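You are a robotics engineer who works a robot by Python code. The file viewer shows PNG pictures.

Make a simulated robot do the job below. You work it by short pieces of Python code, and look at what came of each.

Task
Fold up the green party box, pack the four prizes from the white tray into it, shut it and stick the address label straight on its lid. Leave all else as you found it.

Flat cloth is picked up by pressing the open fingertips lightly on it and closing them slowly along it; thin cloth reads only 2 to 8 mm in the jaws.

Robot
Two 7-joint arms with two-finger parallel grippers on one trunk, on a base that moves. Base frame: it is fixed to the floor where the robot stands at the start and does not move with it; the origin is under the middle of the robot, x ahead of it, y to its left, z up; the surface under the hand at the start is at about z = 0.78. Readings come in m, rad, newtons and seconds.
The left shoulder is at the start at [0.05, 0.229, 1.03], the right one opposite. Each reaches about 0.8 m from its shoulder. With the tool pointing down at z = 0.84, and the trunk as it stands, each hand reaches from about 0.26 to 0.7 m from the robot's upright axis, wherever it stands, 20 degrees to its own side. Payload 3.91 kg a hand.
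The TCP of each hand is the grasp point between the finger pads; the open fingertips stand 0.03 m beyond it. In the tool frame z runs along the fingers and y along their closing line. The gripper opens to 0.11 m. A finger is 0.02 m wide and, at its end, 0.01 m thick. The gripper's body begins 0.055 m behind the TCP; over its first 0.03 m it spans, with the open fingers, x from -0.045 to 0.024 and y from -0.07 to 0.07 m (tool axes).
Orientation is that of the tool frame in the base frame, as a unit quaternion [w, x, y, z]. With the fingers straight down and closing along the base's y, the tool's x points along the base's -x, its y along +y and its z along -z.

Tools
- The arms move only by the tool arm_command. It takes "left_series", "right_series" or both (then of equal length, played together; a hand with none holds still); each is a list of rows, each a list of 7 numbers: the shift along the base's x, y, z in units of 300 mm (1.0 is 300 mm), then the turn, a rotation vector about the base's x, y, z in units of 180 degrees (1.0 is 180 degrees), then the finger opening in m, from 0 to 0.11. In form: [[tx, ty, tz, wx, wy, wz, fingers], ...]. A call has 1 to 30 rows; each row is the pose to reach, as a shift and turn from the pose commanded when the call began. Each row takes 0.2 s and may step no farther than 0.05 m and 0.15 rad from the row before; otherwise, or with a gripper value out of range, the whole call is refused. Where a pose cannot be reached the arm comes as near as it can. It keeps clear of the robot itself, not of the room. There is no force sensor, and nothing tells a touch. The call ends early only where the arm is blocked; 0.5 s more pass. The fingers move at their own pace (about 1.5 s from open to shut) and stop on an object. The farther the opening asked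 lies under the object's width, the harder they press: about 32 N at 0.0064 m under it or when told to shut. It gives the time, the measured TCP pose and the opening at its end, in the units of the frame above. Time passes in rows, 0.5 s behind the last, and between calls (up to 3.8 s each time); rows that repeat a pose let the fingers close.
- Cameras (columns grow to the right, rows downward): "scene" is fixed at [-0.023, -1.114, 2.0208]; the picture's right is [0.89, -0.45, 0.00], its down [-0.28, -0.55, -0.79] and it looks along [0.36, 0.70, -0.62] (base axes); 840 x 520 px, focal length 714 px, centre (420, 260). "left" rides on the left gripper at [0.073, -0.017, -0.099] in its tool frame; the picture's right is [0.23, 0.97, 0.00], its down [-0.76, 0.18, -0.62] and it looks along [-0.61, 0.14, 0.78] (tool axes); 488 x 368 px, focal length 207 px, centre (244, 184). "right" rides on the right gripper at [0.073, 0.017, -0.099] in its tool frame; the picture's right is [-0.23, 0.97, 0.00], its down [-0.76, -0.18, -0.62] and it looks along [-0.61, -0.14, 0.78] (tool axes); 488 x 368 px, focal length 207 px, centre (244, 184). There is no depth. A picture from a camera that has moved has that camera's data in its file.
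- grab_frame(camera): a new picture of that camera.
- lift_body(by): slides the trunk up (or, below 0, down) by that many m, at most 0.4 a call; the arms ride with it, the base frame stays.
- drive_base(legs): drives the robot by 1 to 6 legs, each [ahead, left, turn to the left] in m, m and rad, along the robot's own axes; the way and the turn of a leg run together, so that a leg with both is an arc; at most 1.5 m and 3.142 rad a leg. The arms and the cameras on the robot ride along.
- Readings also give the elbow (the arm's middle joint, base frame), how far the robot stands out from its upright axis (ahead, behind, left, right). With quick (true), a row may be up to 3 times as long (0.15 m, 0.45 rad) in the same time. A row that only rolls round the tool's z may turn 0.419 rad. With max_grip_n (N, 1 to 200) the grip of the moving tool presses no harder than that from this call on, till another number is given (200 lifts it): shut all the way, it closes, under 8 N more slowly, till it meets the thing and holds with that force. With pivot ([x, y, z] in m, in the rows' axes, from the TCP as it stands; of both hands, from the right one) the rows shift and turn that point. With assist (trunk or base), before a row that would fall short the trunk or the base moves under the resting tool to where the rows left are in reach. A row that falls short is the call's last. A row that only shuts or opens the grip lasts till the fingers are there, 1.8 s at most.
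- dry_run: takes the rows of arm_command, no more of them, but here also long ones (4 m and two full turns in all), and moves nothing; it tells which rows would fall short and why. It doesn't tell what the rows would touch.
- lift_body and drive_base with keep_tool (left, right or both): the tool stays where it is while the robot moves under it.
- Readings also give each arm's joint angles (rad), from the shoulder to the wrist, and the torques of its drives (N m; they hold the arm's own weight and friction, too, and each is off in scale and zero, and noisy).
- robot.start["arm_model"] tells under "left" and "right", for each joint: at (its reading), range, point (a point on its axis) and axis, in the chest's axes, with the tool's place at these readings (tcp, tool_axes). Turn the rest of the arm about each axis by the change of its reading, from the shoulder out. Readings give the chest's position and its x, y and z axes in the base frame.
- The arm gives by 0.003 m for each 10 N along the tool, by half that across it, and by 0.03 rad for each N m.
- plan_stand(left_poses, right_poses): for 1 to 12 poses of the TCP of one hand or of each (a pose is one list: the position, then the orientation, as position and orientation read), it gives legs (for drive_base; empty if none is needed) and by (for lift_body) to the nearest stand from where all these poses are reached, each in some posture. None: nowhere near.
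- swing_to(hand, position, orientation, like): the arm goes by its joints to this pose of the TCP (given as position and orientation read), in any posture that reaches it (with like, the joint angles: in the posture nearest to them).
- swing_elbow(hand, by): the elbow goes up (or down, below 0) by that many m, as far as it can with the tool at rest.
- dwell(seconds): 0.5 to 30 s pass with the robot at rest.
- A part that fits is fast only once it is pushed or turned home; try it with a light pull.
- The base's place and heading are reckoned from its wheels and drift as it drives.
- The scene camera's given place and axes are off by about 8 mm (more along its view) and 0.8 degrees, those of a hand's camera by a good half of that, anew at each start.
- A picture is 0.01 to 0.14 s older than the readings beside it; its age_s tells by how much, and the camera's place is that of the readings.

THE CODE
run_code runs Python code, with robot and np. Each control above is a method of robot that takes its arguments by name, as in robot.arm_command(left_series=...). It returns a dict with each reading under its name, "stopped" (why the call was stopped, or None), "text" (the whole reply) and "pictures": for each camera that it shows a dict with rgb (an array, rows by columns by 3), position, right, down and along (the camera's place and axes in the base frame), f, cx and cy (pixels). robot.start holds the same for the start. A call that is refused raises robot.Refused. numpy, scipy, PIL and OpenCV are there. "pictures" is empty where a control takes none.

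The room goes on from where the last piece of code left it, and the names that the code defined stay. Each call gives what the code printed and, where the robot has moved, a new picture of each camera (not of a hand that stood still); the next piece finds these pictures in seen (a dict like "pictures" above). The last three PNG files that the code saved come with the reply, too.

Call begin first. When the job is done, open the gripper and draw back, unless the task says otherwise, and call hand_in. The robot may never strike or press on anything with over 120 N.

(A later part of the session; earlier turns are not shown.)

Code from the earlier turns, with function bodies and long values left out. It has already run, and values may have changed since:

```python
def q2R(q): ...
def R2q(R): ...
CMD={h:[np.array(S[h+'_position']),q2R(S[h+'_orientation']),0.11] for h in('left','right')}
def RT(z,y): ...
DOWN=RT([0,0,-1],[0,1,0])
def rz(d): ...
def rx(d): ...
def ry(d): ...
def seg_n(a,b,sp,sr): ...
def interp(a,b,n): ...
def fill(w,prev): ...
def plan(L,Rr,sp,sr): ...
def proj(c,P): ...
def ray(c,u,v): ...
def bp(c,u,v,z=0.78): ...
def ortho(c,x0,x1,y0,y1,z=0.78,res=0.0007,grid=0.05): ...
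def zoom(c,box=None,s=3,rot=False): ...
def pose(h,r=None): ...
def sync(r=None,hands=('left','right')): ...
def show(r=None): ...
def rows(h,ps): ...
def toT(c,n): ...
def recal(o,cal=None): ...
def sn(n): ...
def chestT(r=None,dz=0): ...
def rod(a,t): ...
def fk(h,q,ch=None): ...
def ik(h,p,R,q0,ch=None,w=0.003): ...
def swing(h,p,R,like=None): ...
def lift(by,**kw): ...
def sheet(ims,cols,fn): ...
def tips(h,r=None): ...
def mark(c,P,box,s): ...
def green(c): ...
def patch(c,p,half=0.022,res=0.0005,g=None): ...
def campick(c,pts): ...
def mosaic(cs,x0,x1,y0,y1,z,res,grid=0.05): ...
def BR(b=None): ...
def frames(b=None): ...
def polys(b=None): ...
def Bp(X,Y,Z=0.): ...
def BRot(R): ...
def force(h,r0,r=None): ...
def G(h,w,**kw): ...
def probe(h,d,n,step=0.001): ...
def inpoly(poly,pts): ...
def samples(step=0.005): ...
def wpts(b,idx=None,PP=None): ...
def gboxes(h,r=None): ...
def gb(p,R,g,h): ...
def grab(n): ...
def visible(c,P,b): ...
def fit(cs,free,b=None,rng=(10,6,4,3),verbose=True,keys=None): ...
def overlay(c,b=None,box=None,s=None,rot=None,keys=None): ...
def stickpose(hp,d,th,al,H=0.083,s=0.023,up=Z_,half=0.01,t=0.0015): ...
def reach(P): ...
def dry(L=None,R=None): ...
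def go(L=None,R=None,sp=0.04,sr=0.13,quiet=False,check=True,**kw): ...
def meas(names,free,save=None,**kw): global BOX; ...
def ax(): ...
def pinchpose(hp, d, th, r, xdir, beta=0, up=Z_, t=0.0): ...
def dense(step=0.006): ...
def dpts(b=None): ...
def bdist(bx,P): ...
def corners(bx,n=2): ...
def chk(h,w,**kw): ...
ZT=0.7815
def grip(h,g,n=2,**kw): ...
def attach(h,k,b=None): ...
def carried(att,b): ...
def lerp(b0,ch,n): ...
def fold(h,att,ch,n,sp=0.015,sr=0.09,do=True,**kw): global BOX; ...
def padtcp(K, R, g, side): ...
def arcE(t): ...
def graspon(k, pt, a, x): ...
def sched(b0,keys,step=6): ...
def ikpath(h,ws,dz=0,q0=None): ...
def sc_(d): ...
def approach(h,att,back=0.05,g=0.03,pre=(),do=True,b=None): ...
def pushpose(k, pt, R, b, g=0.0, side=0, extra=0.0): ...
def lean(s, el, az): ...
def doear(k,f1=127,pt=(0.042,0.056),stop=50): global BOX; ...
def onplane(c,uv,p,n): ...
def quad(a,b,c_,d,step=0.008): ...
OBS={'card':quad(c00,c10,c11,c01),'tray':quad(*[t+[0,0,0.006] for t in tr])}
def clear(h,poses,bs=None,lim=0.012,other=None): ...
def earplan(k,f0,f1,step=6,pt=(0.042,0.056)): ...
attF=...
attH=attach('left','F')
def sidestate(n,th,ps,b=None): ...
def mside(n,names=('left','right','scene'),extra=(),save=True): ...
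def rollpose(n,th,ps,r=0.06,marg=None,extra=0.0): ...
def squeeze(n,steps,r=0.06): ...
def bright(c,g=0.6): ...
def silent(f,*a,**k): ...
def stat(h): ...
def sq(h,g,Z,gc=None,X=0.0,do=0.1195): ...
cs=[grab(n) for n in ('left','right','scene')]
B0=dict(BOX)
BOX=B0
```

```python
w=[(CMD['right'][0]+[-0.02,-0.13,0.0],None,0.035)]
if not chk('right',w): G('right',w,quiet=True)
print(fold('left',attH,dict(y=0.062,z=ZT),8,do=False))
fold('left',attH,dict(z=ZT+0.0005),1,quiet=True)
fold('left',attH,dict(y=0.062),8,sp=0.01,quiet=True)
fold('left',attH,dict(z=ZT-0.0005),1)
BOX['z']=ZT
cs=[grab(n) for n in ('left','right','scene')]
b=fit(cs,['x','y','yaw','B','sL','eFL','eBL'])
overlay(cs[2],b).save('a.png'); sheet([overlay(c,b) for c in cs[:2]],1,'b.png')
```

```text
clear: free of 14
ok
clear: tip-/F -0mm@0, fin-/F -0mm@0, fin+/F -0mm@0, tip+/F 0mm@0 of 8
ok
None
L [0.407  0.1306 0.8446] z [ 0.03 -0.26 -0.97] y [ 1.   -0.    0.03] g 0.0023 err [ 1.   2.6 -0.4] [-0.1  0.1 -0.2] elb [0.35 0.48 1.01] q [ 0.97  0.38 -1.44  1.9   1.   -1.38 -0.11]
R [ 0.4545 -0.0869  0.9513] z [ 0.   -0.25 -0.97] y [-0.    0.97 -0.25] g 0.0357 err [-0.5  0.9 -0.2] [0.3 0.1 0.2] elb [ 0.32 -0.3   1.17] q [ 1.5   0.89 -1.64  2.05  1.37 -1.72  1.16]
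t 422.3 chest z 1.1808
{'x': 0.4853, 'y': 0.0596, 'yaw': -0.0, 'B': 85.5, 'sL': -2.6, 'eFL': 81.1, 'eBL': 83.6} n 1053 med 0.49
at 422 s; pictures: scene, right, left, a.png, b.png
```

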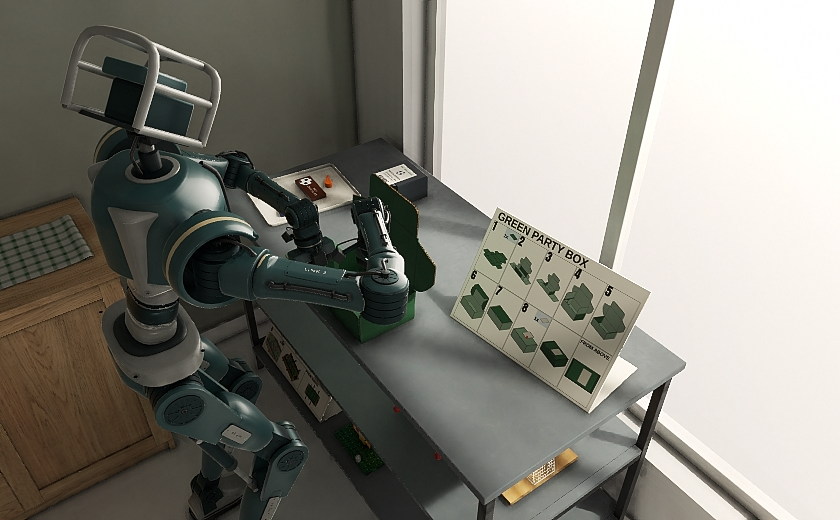

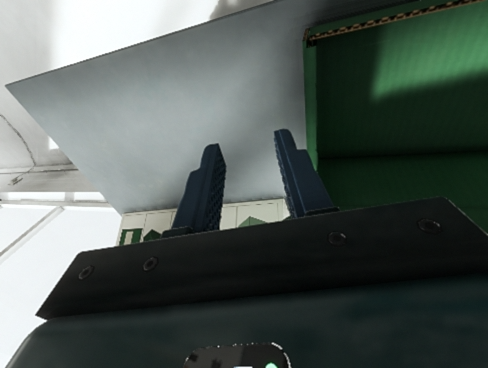

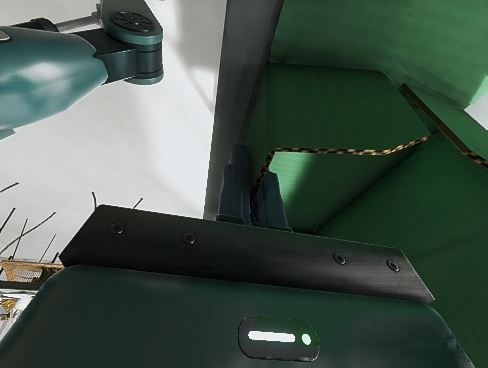

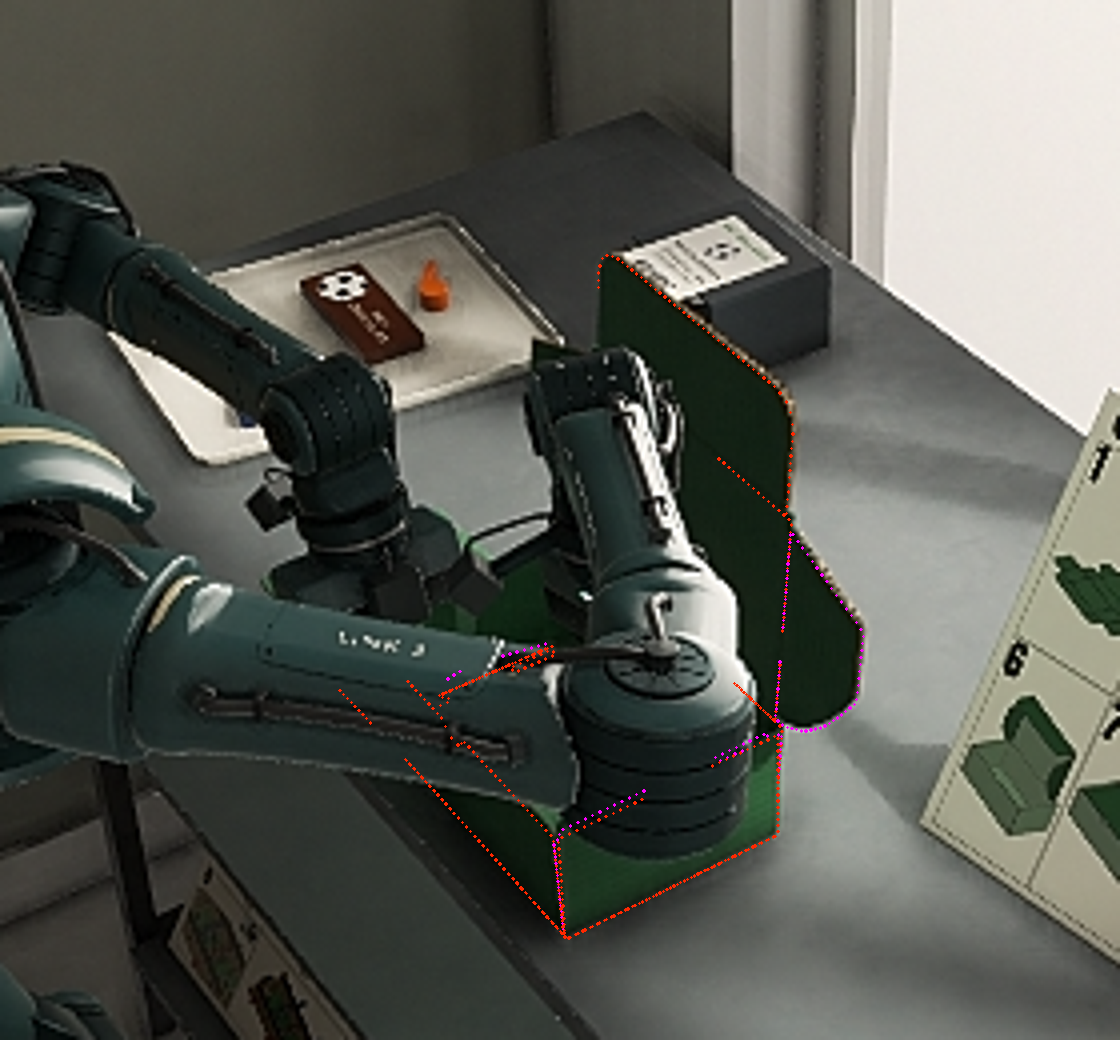

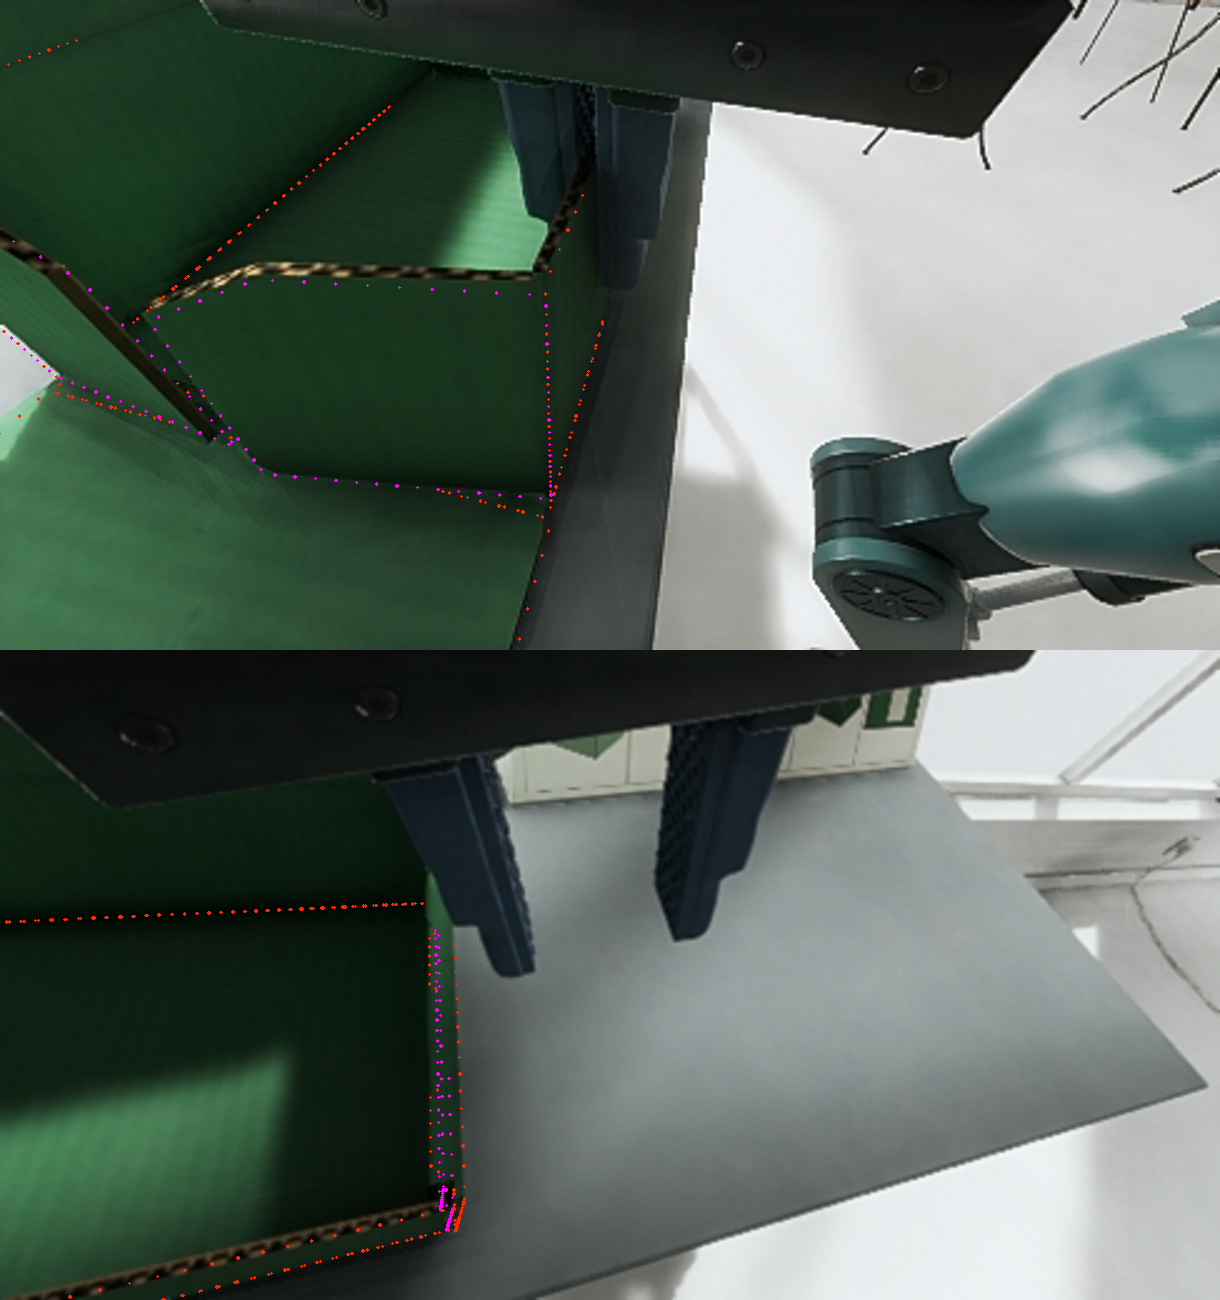

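```python
grip('left',0.03)
p,R,_=CMD['left'];a=-R.apply([0,0,1])
w=[(p+a*0.07,None,0.03),(Bp(-0.03,0.17,0.19),BRot(rx(15)*DOWN),0.03)]
if not chk('left',w): G('left',w,sp=0.03)
cs=[grab(n) for n in ('left','right','scene')]
b=fit(cs,['x','y','yaw','F','B','sL','iL','eFL','eBL'])
overlay(cs[2],b).save('a.png'); sheet([overlay(c,b) for c in cs[:2]],1,'b.png')
```

```text
left grip 0.0295
clear: free of 24
ok
L [0.4552 0.2337 0.9709] z [-0.    0.26 -0.96] y [-0.    0.96  0.26] g 0.0295 err [ 0.2  1.7 -0.6] [0.2 0.  0.1] elb [0.4  0.48 1.16] q [ 1.49  0.39 -1.57  1.85  1.46 -1.83  1.46]
R [ 0.4543 -0.087   0.9511] z [-0.   -0.25 -0.97] y [-0.    0.97 -0.25] g 0.0357 err [-0.7  0.8 -0.4] [0.3 0.  0.1] elb [ 0.32 -0.3   1.17] q [ 1.52  0.89 -1.67  2.05  1.38 -1.7   1.16]
t 426.8 chest z 1.1821
{'x': 0.4844, 'y': 0.0624, 'yaw': 0.1, 'F': 88.4, 'B': 85.1, 'sL': 0.8, 'iL': 0.0, 'eFL': 83.4, 'eBL': 80.7} n 1353 med 0.49
at 427 s; pictures: scene, left, a.png, b.png
```

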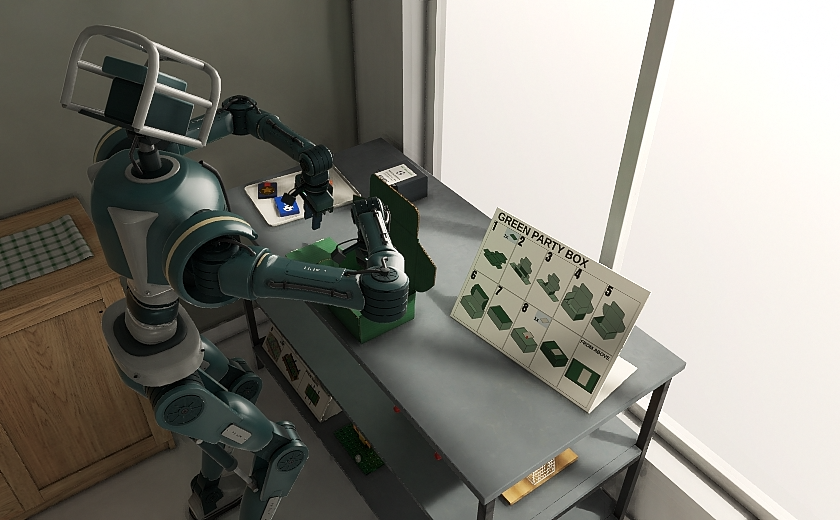

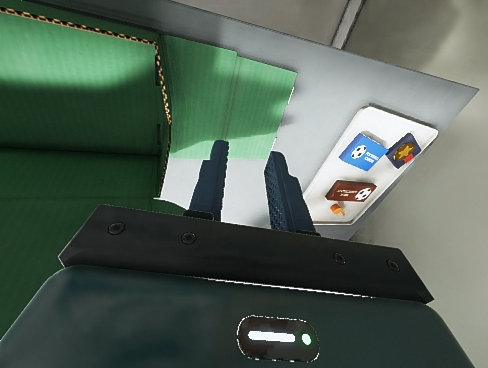

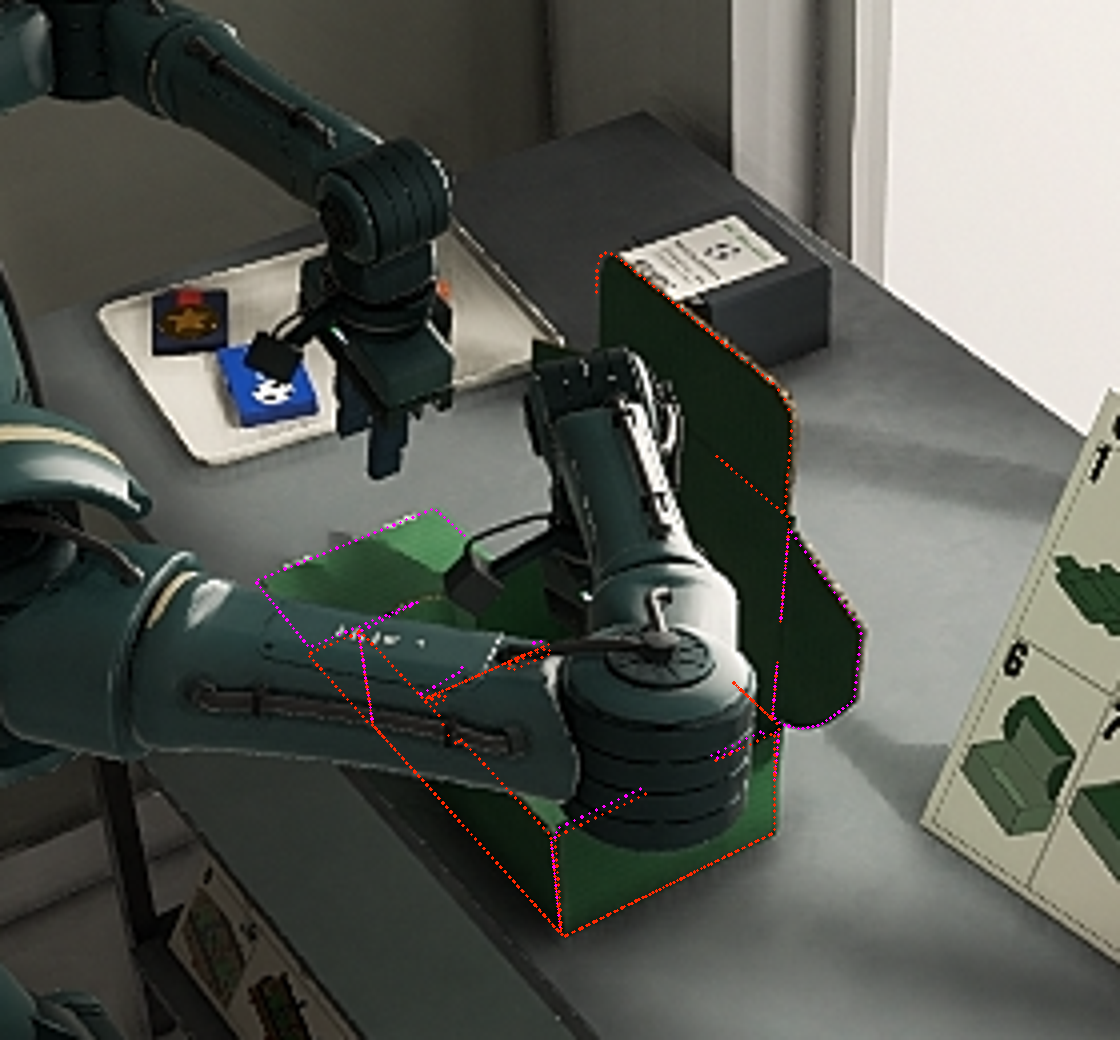

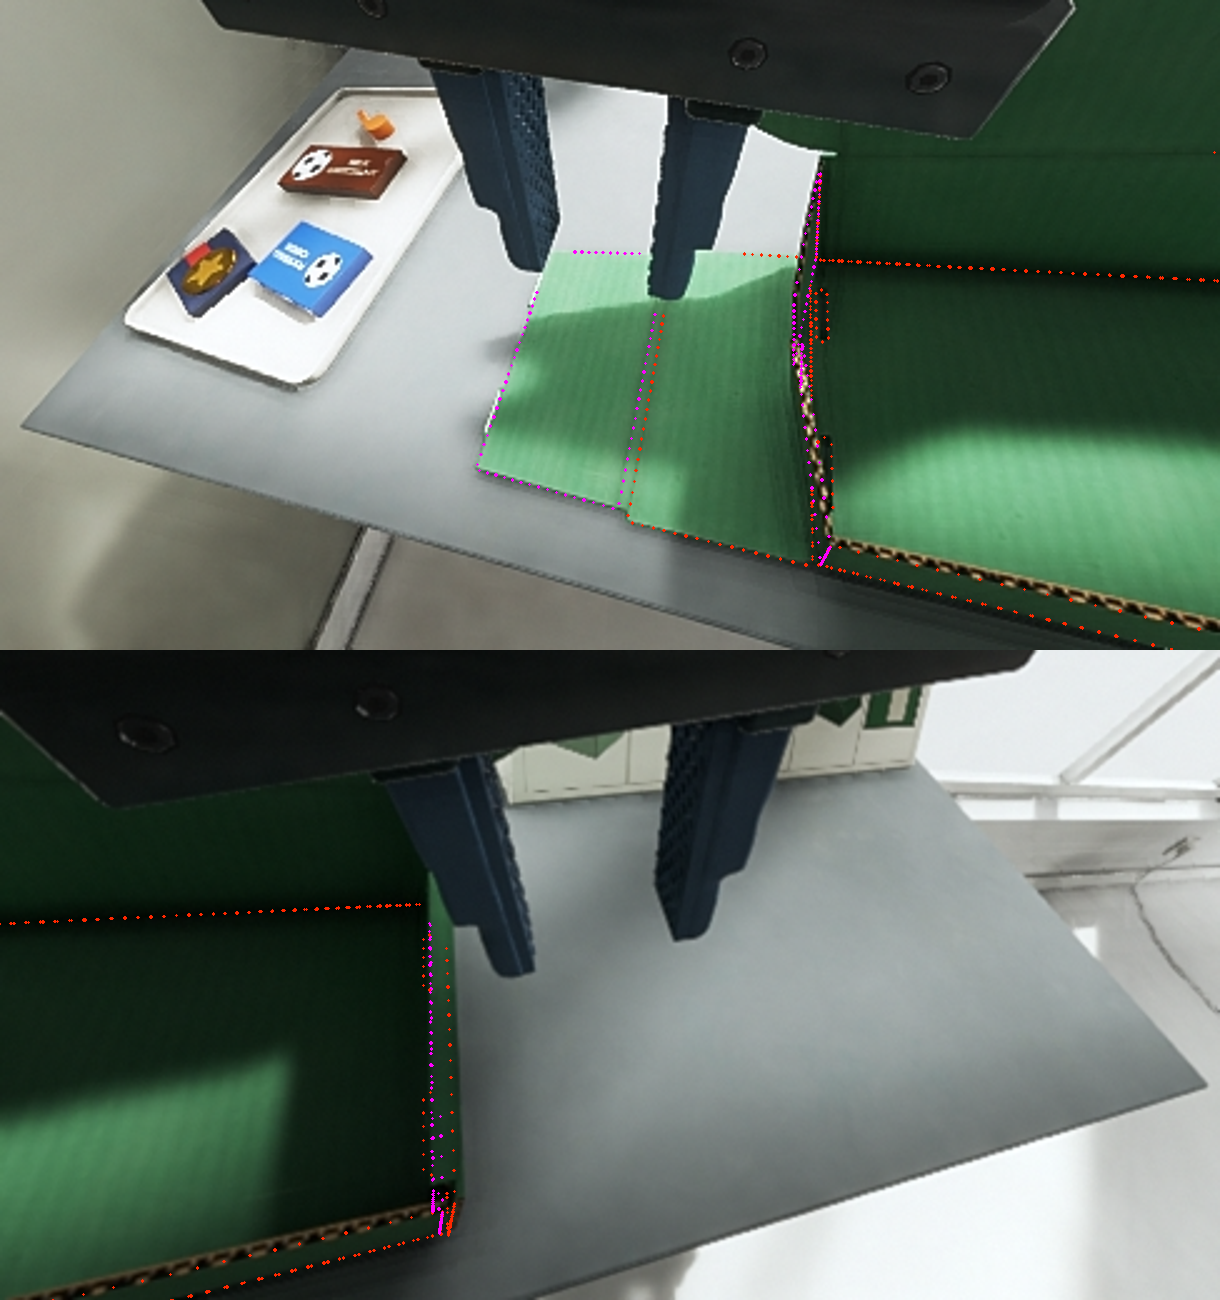

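```python
BOX.update(x=b['x'],y=b['y'],yaw=0.1,F=88.4,B=85.5,eFL=83.4,eBL=81,sL=1)
p,R=carried(attF['right'],BOX)
approach('right',attF['right'],0.06,0.035,pre=[(p-R.apply([0,0,1])*0.10,R,0.035)])
cs=[grab(n) for n in ('left','right','scene')]
b=fit(cs,['x','y','yaw','F','B'])
overlay(cs[2],b).save('a.png'); sheet([overlay(c,b) for c in cs[:2]],1,'b.png')
```

```text
clear: free of 27
ok
L [0.4551 0.2337 0.971 ] z [ 0.    0.26 -0.97] y [-0.    0.97  0.26] g 0.0295 err [ 0.1  1.7 -0.5] [ 0.2 -0.1  0. ] elb [0.4  0.48 1.17] q [ 1.56  0.39 -1.64  1.85  1.51 -1.77  1.46]
R [ 0.4064 -0.0011  0.8448] z [ 0.03  0.26 -0.97] y [-1.    0.   -0.03] g 0.0357 err [ 0.5  2.7 -0.7] [ 0.1  0.  -0.2] elb [ 0.29 -0.32  1.12] q [ 1.25  0.95 -1.75  2.13  1.23 -1.05 -0.35]
t 431.8 chest z 1.1799
{'x': 0.4844, 'y': 0.0604, 'yaw': -0.3, 'F': 89.5, 'B': 84.9} n 1366 med 0.47
at 432 s; pictures: scene, right, a.png, b.png
```

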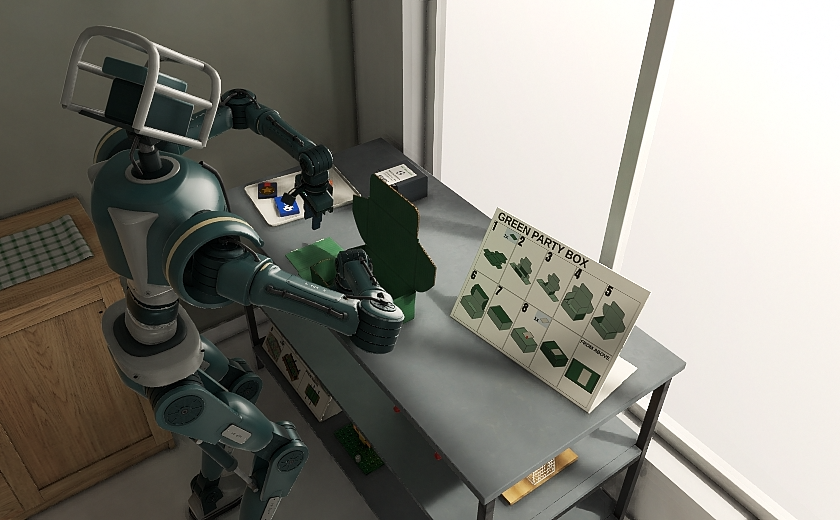

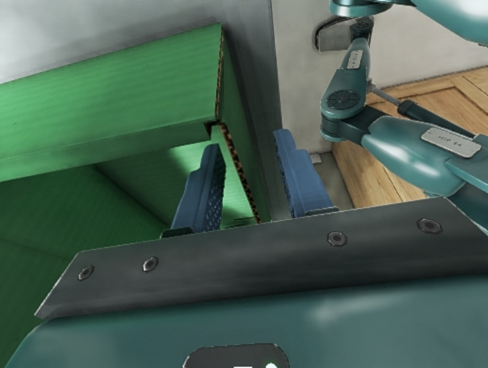

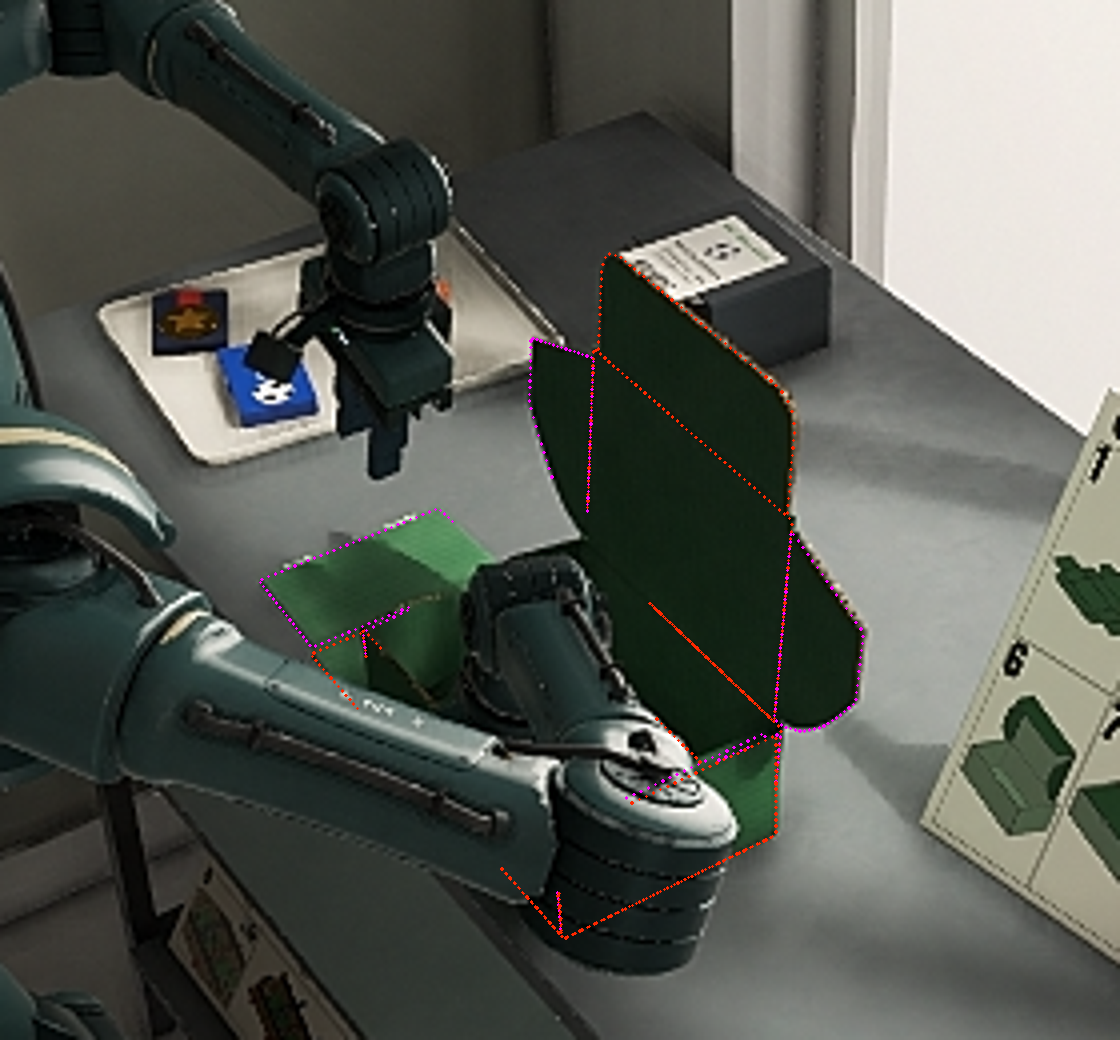

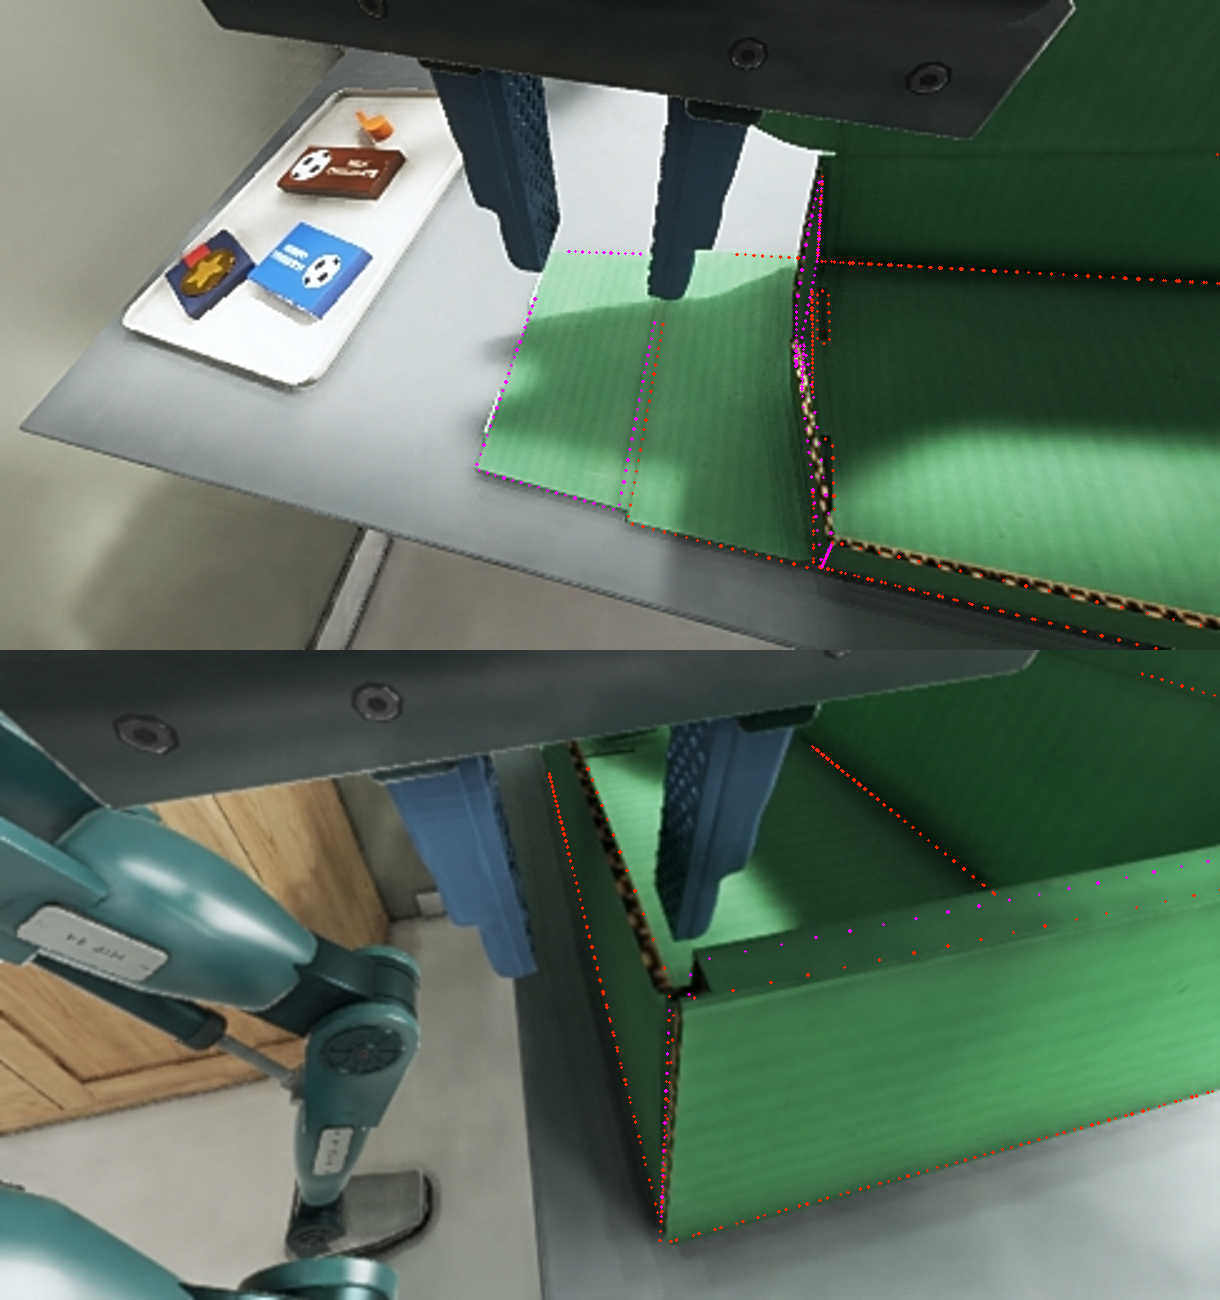

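```python
BOX.update(F=89)
G('right',[carried(attF['right'],BOX)],quiet=True)
grip('right',0.0)
attH=attach('right','F')
cs=[grab(n) for n in ('left','right','scene')]
b=fit(cs,['x','y','yaw','F','B'])
p,R,g=rollpose('L',8,8)[0];ex,ey=ax()
w=[(p+ey*0.0+[0,0,0.12],R,0.0),(p+ey*0.035+[0,0,0.05],),(p+ey*0.035+[0,0,0.004],)]
if not chk('left',w): G('left',w[:2],quiet=True);G('left',w[2:],sp=0.02,quiet=True)
BS=dict(BOX)
print(fold('right',attH,dict(roll=7.5,z=ZT+0.118*np.sin(np.radians(7.5))),6,do=False))
fold('right',attH,dict(roll=7.5,z=ZT+0.118*np.sin(np.radians(7.5))),6,sp=0.004)
b,cs=mside('L')
```

```text
right grip 0.0028
{'x': 0.4833, 'y': 0.06, 'yaw': -0.2, 'F': 90.0, 'B': 84.9} n 1258 med 0.49
clear: tip+/table 8mm@26 of 27
   near tray 4mm@26 rail
ok
clear: fin-/F -0mm@5, tip-/F -0mm@5, fin+/F -0mm@1, tip+/F -0mm@4 of 6
ok
None
L [0.4837 0.3969 0.8181] z [ 0.   -0.71 -0.71] y [ 0.    0.71 -0.71] g 0.0 err [-0.   1.2  0.5] [-0.1 -0.1 -0.2] elb [0.24 0.64 1.08] q [ 0.88  1.08 -1.37  1.54  2.13 -0.93  0.02]
R [ 0.407  -0.0113  0.8531] z [ 0.01  0.38 -0.93] y [-1.   -0.   -0.02] g 0.0028 err [0.4 0.3 1.4] [-0.3  0.1  0.2] elb [ 0.27 -0.34  1.12] q [ 1.22  1.04 -1.73  2.12  1.35 -0.93 -0.51]
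t 438.9 chest z 1.1816
{'sL': 0.4, 'iL': 1.2, 'x': 0.4853, 'y': 0.0589, 'yaw': -0.0, 'roll': 6.6, 'B': 85.3} n 1429 med 0.5
theta 0.4 psi 1.2
at 439 s; pictures: scene, right, left, b.png, a.png
```

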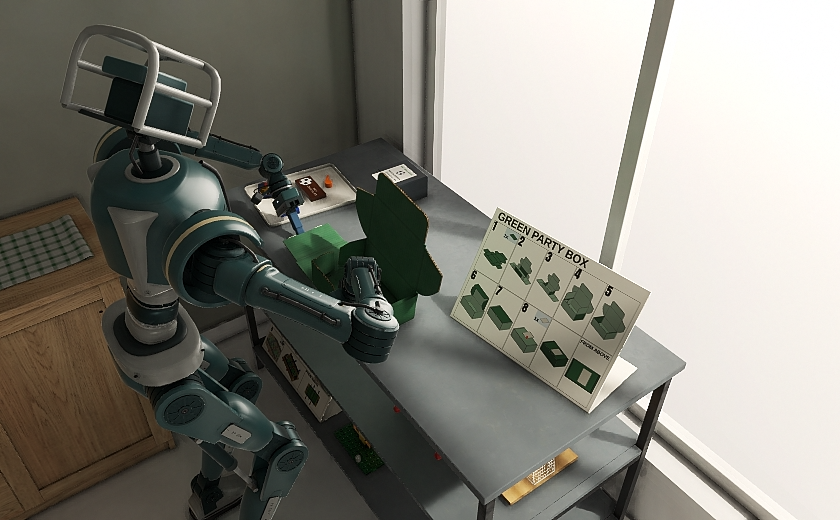

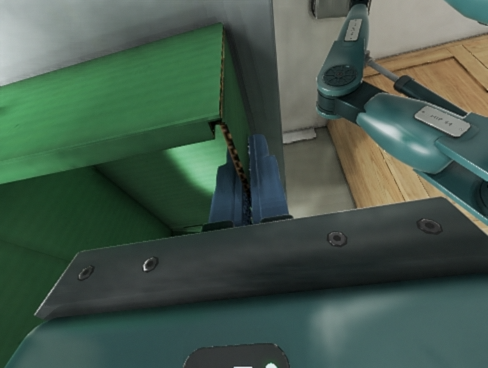

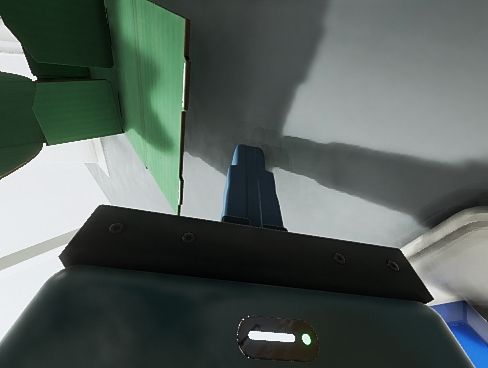

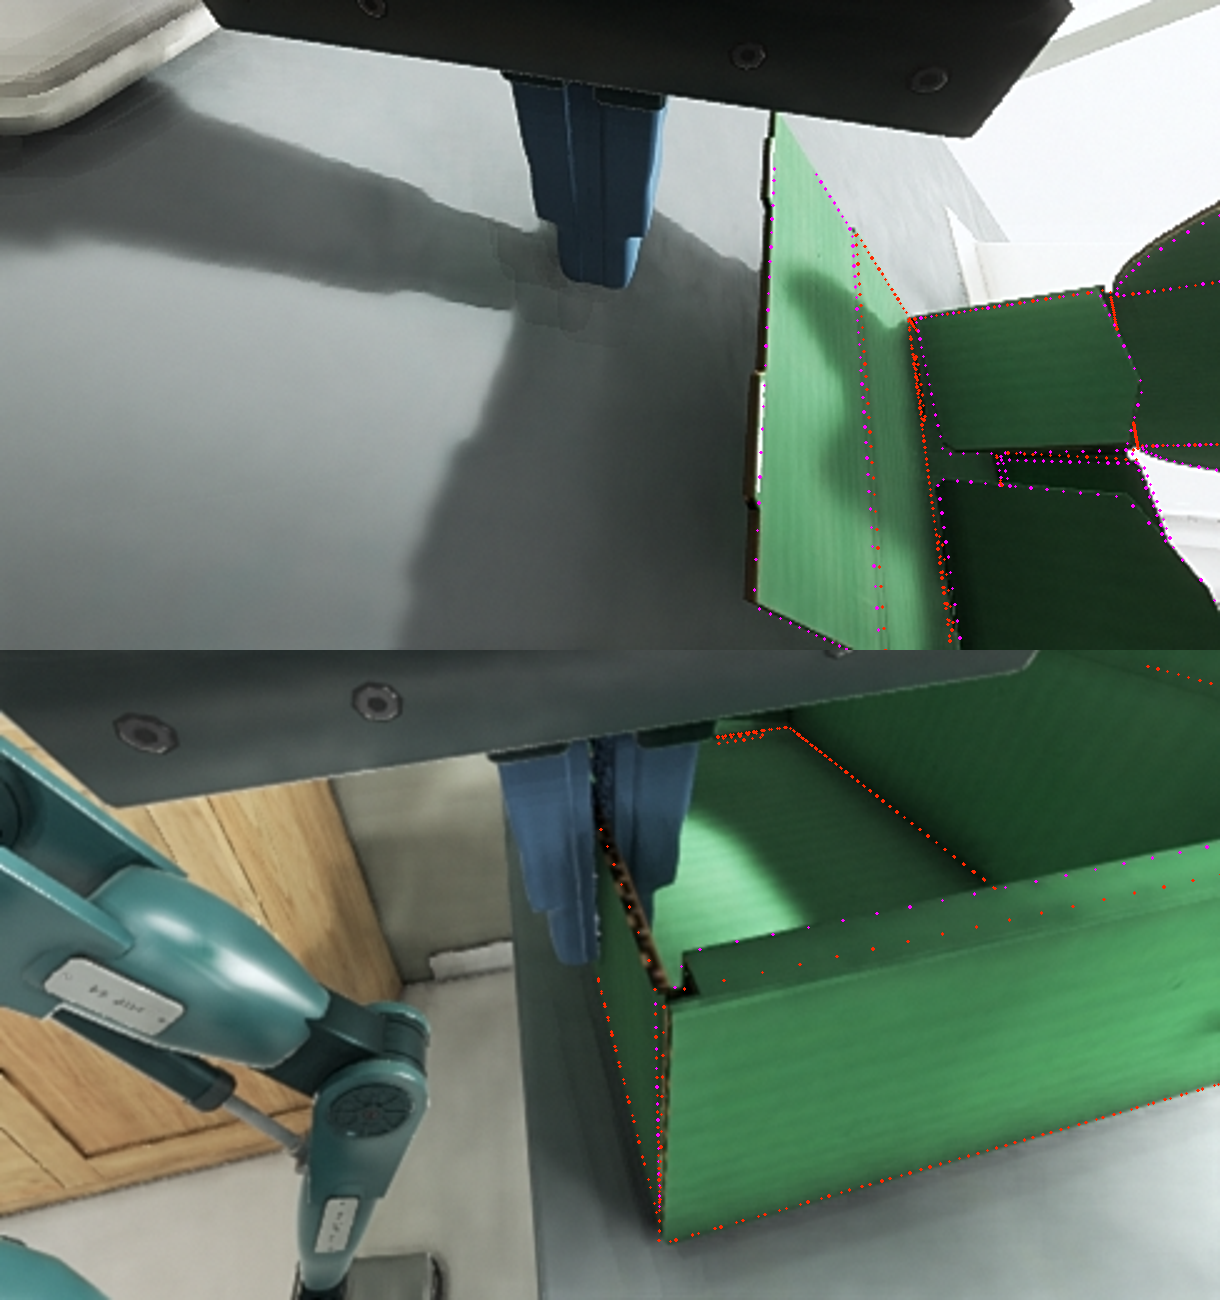

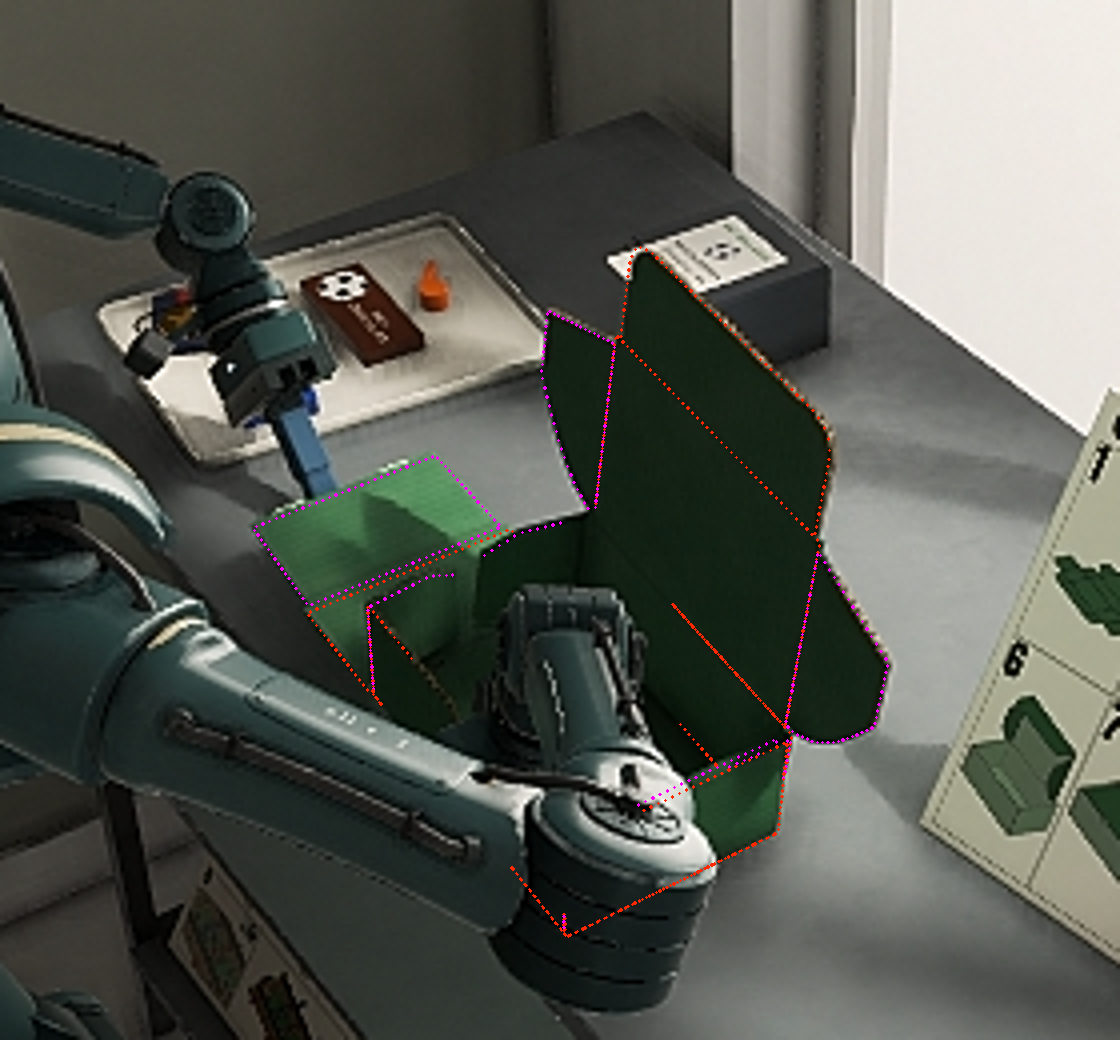

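```python
G('left',[(p+[0,0,0.004],)],sp=0.012,quiet=True)
fold('right',attH,dict(roll=0.0,z=ZT-0.0015),6,sp=0.004,quiet=True)
BOX=dict(BS)
path=[(14,14),(20,20),(27,26),(34,28),(42,28),(50,27),(57,26),(64,25)]
W=[rollpose('L',*t) for t in path]
clear('left',[x[0] for x in W],[x[1] for x in W],other=CMD['right'])
print(dry(L=[x[0] for x in W]))
G('left',[x[0] for x in W],sp=0.02)
BOX=W[-1][1]
b,cs=mside('L')
```

```text
clear: tip-/iL 1mm@6, fin-/iL 7mm@0, tip+/iL 8mm@7 of 8
ok
None
L [0.4848 0.2501 0.9391] z [ 0.01 -0.68 -0.73] y [ 0.    0.73 -0.68] g 0.0 err [ 0.8  1.6 -1.4] [-0.2 -0.3  0.1] elb [0.3  0.62 1.11] q [ 1.19  0.92 -1.44  1.89  1.81 -0.9   0.77]
R [ 0.4071 -0.0042  0.8457] z [ 0.02  0.26 -0.97] y [-1.   -0.   -0.02] g 0.0028 err [ 0.5 -0.4  1.7] [-0.  -0.4 -0.1] elb [ 0.29 -0.32  1.12] q [ 1.24  0.95 -1.75  2.12  1.23 -1.05 -0.36]
t 446.0 chest z 1.1842
{'sL': 59.3, 'iL': 16.2, 'x': 0.4854, 'y': 0.0597, 'yaw': -0.1, 'roll': 0.5, 'B': 85.1} n 1532 med 0.51
theta 59.3 psi 28.7
at 446 s; pictures: scene, right, left, b.png, a.png
```

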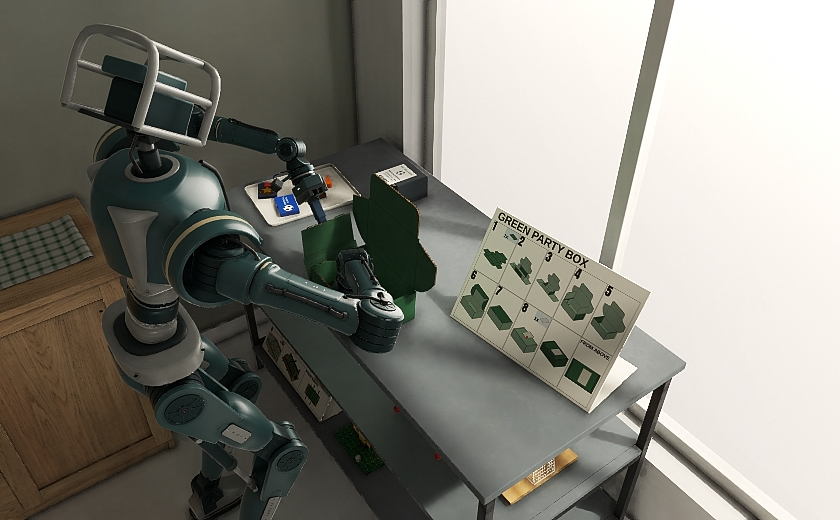

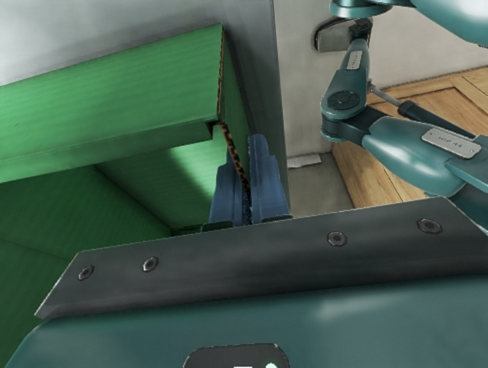

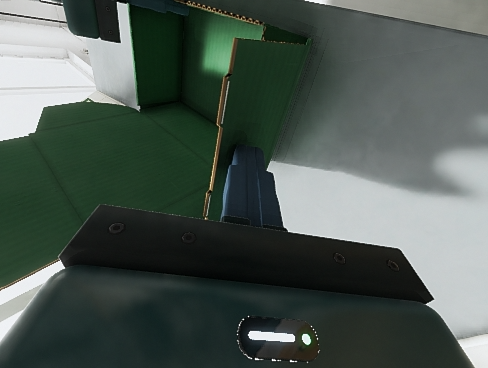

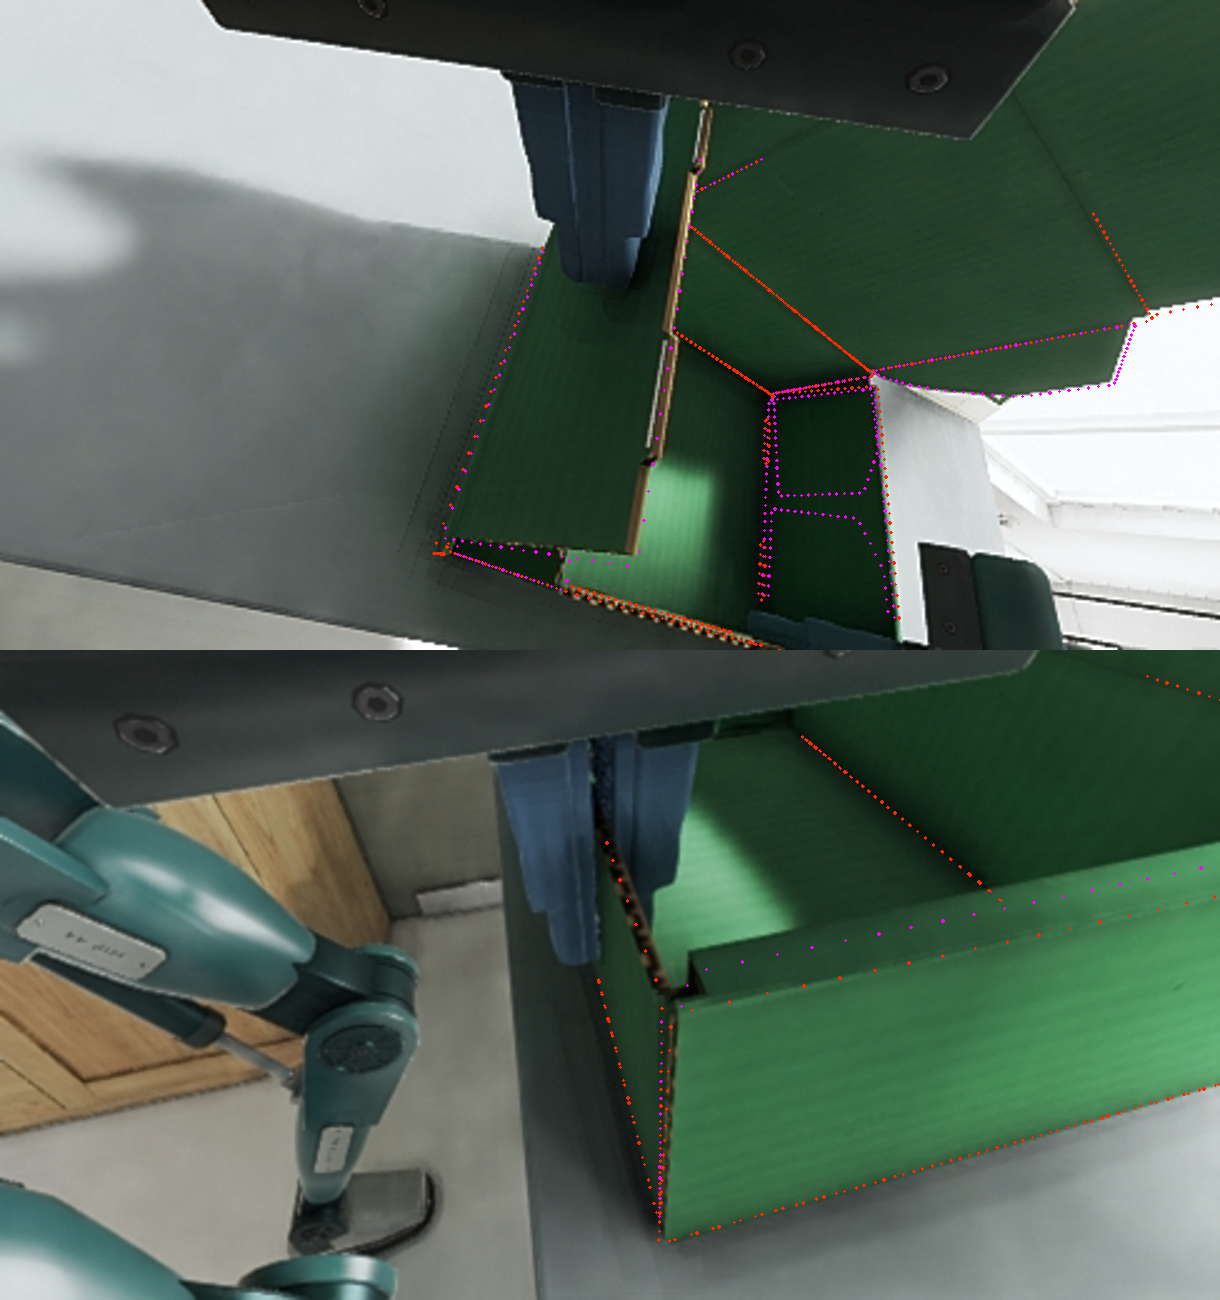

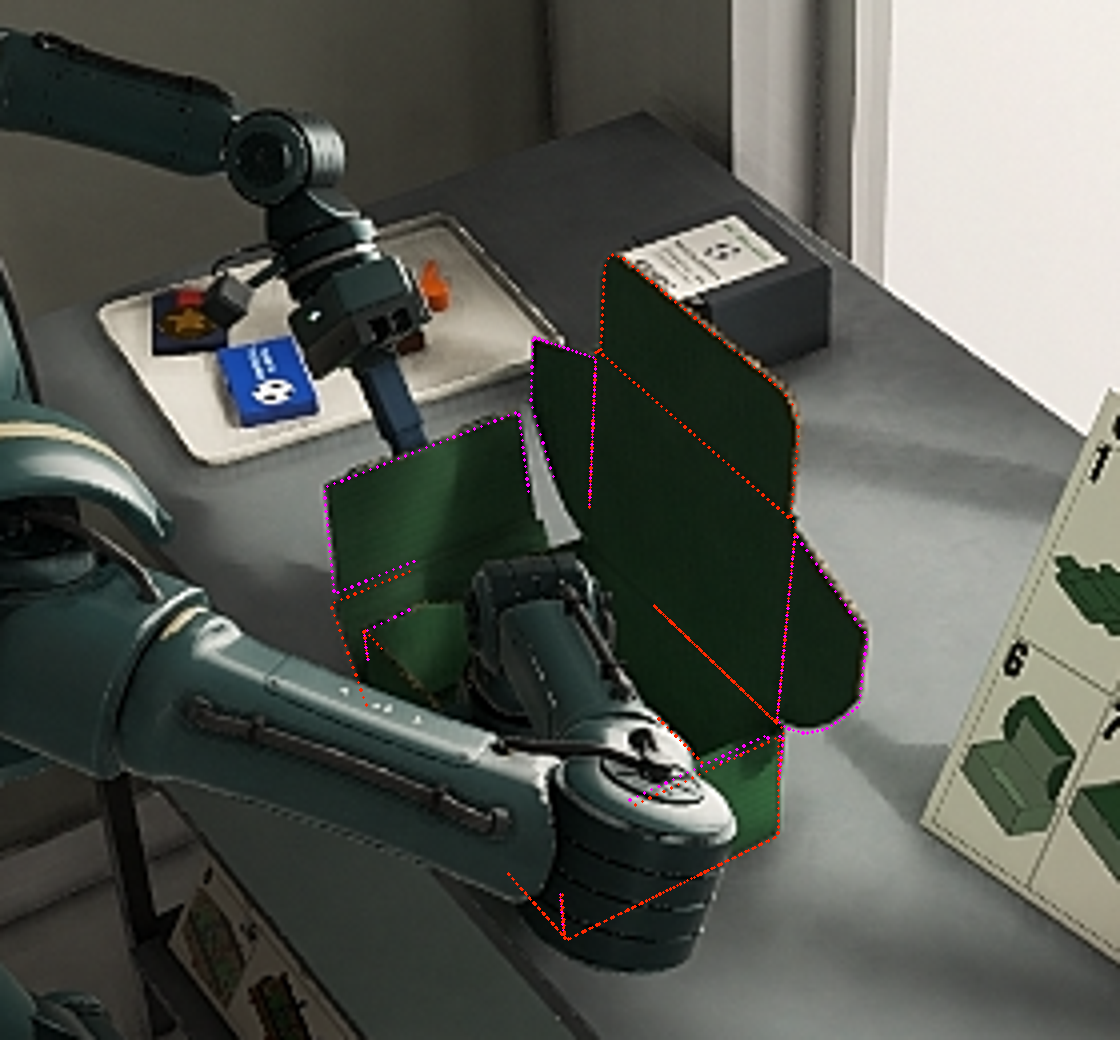

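```python
BOX['y']=0.0615
path=[(70,25),(76,25),(83,27),(90,30),(90,38),(90,46),(90,54),(90,62),(90,70)]
W=[rollpose('L',*t) for t in path]
clear('left',[x[0] for x in W],[x[1] for x in W],other=CMD['right'])
print(dry(L=[x[0] for x in W]))
G('left',[x[0] for x in W],sp=0.015)
BOX=W[-1][1]
b,cs=mside('L')
```

```text
clear: tip-/iL 1mm@0, tip+/iL 7mm@3 of 9
ok
None
L [0.4845 0.1677 0.9236] z [-0.   -0.01 -1.  ] y [-0.    1.   -0.01] g 0.0824 err [0.3 0.7 0.6] [-0.3  0.   0.1] elb [0.41 0.46 1.16] q [ 1.5   0.31 -1.71  1.68  1.49 -1.42  1.39]
R [ 0.4068 -0.0041  0.8457] z [ 0.02  0.26 -0.97] y [-1.    0.   -0.02] g 0.0028 err [ 0.2 -0.3  1.7] [-0.1 -0.3 -0.2] elb [ 0.29 -0.32  1.12] q [ 1.24  0.95 -1.75  2.12  1.24 -1.05 -0.36]
t 449.1 chest z 1.1827
{'sL': 86.2, 'iL': 38.1, 'x': 0.4855, 'y': 0.0594, 'yaw': -0.3, 'roll': 0.5, 'B': 85.3} n 1080 med 0.5
theta 86.2 psi 73.1
at 449 s; pictures: scene, left, b.png, a.png
```

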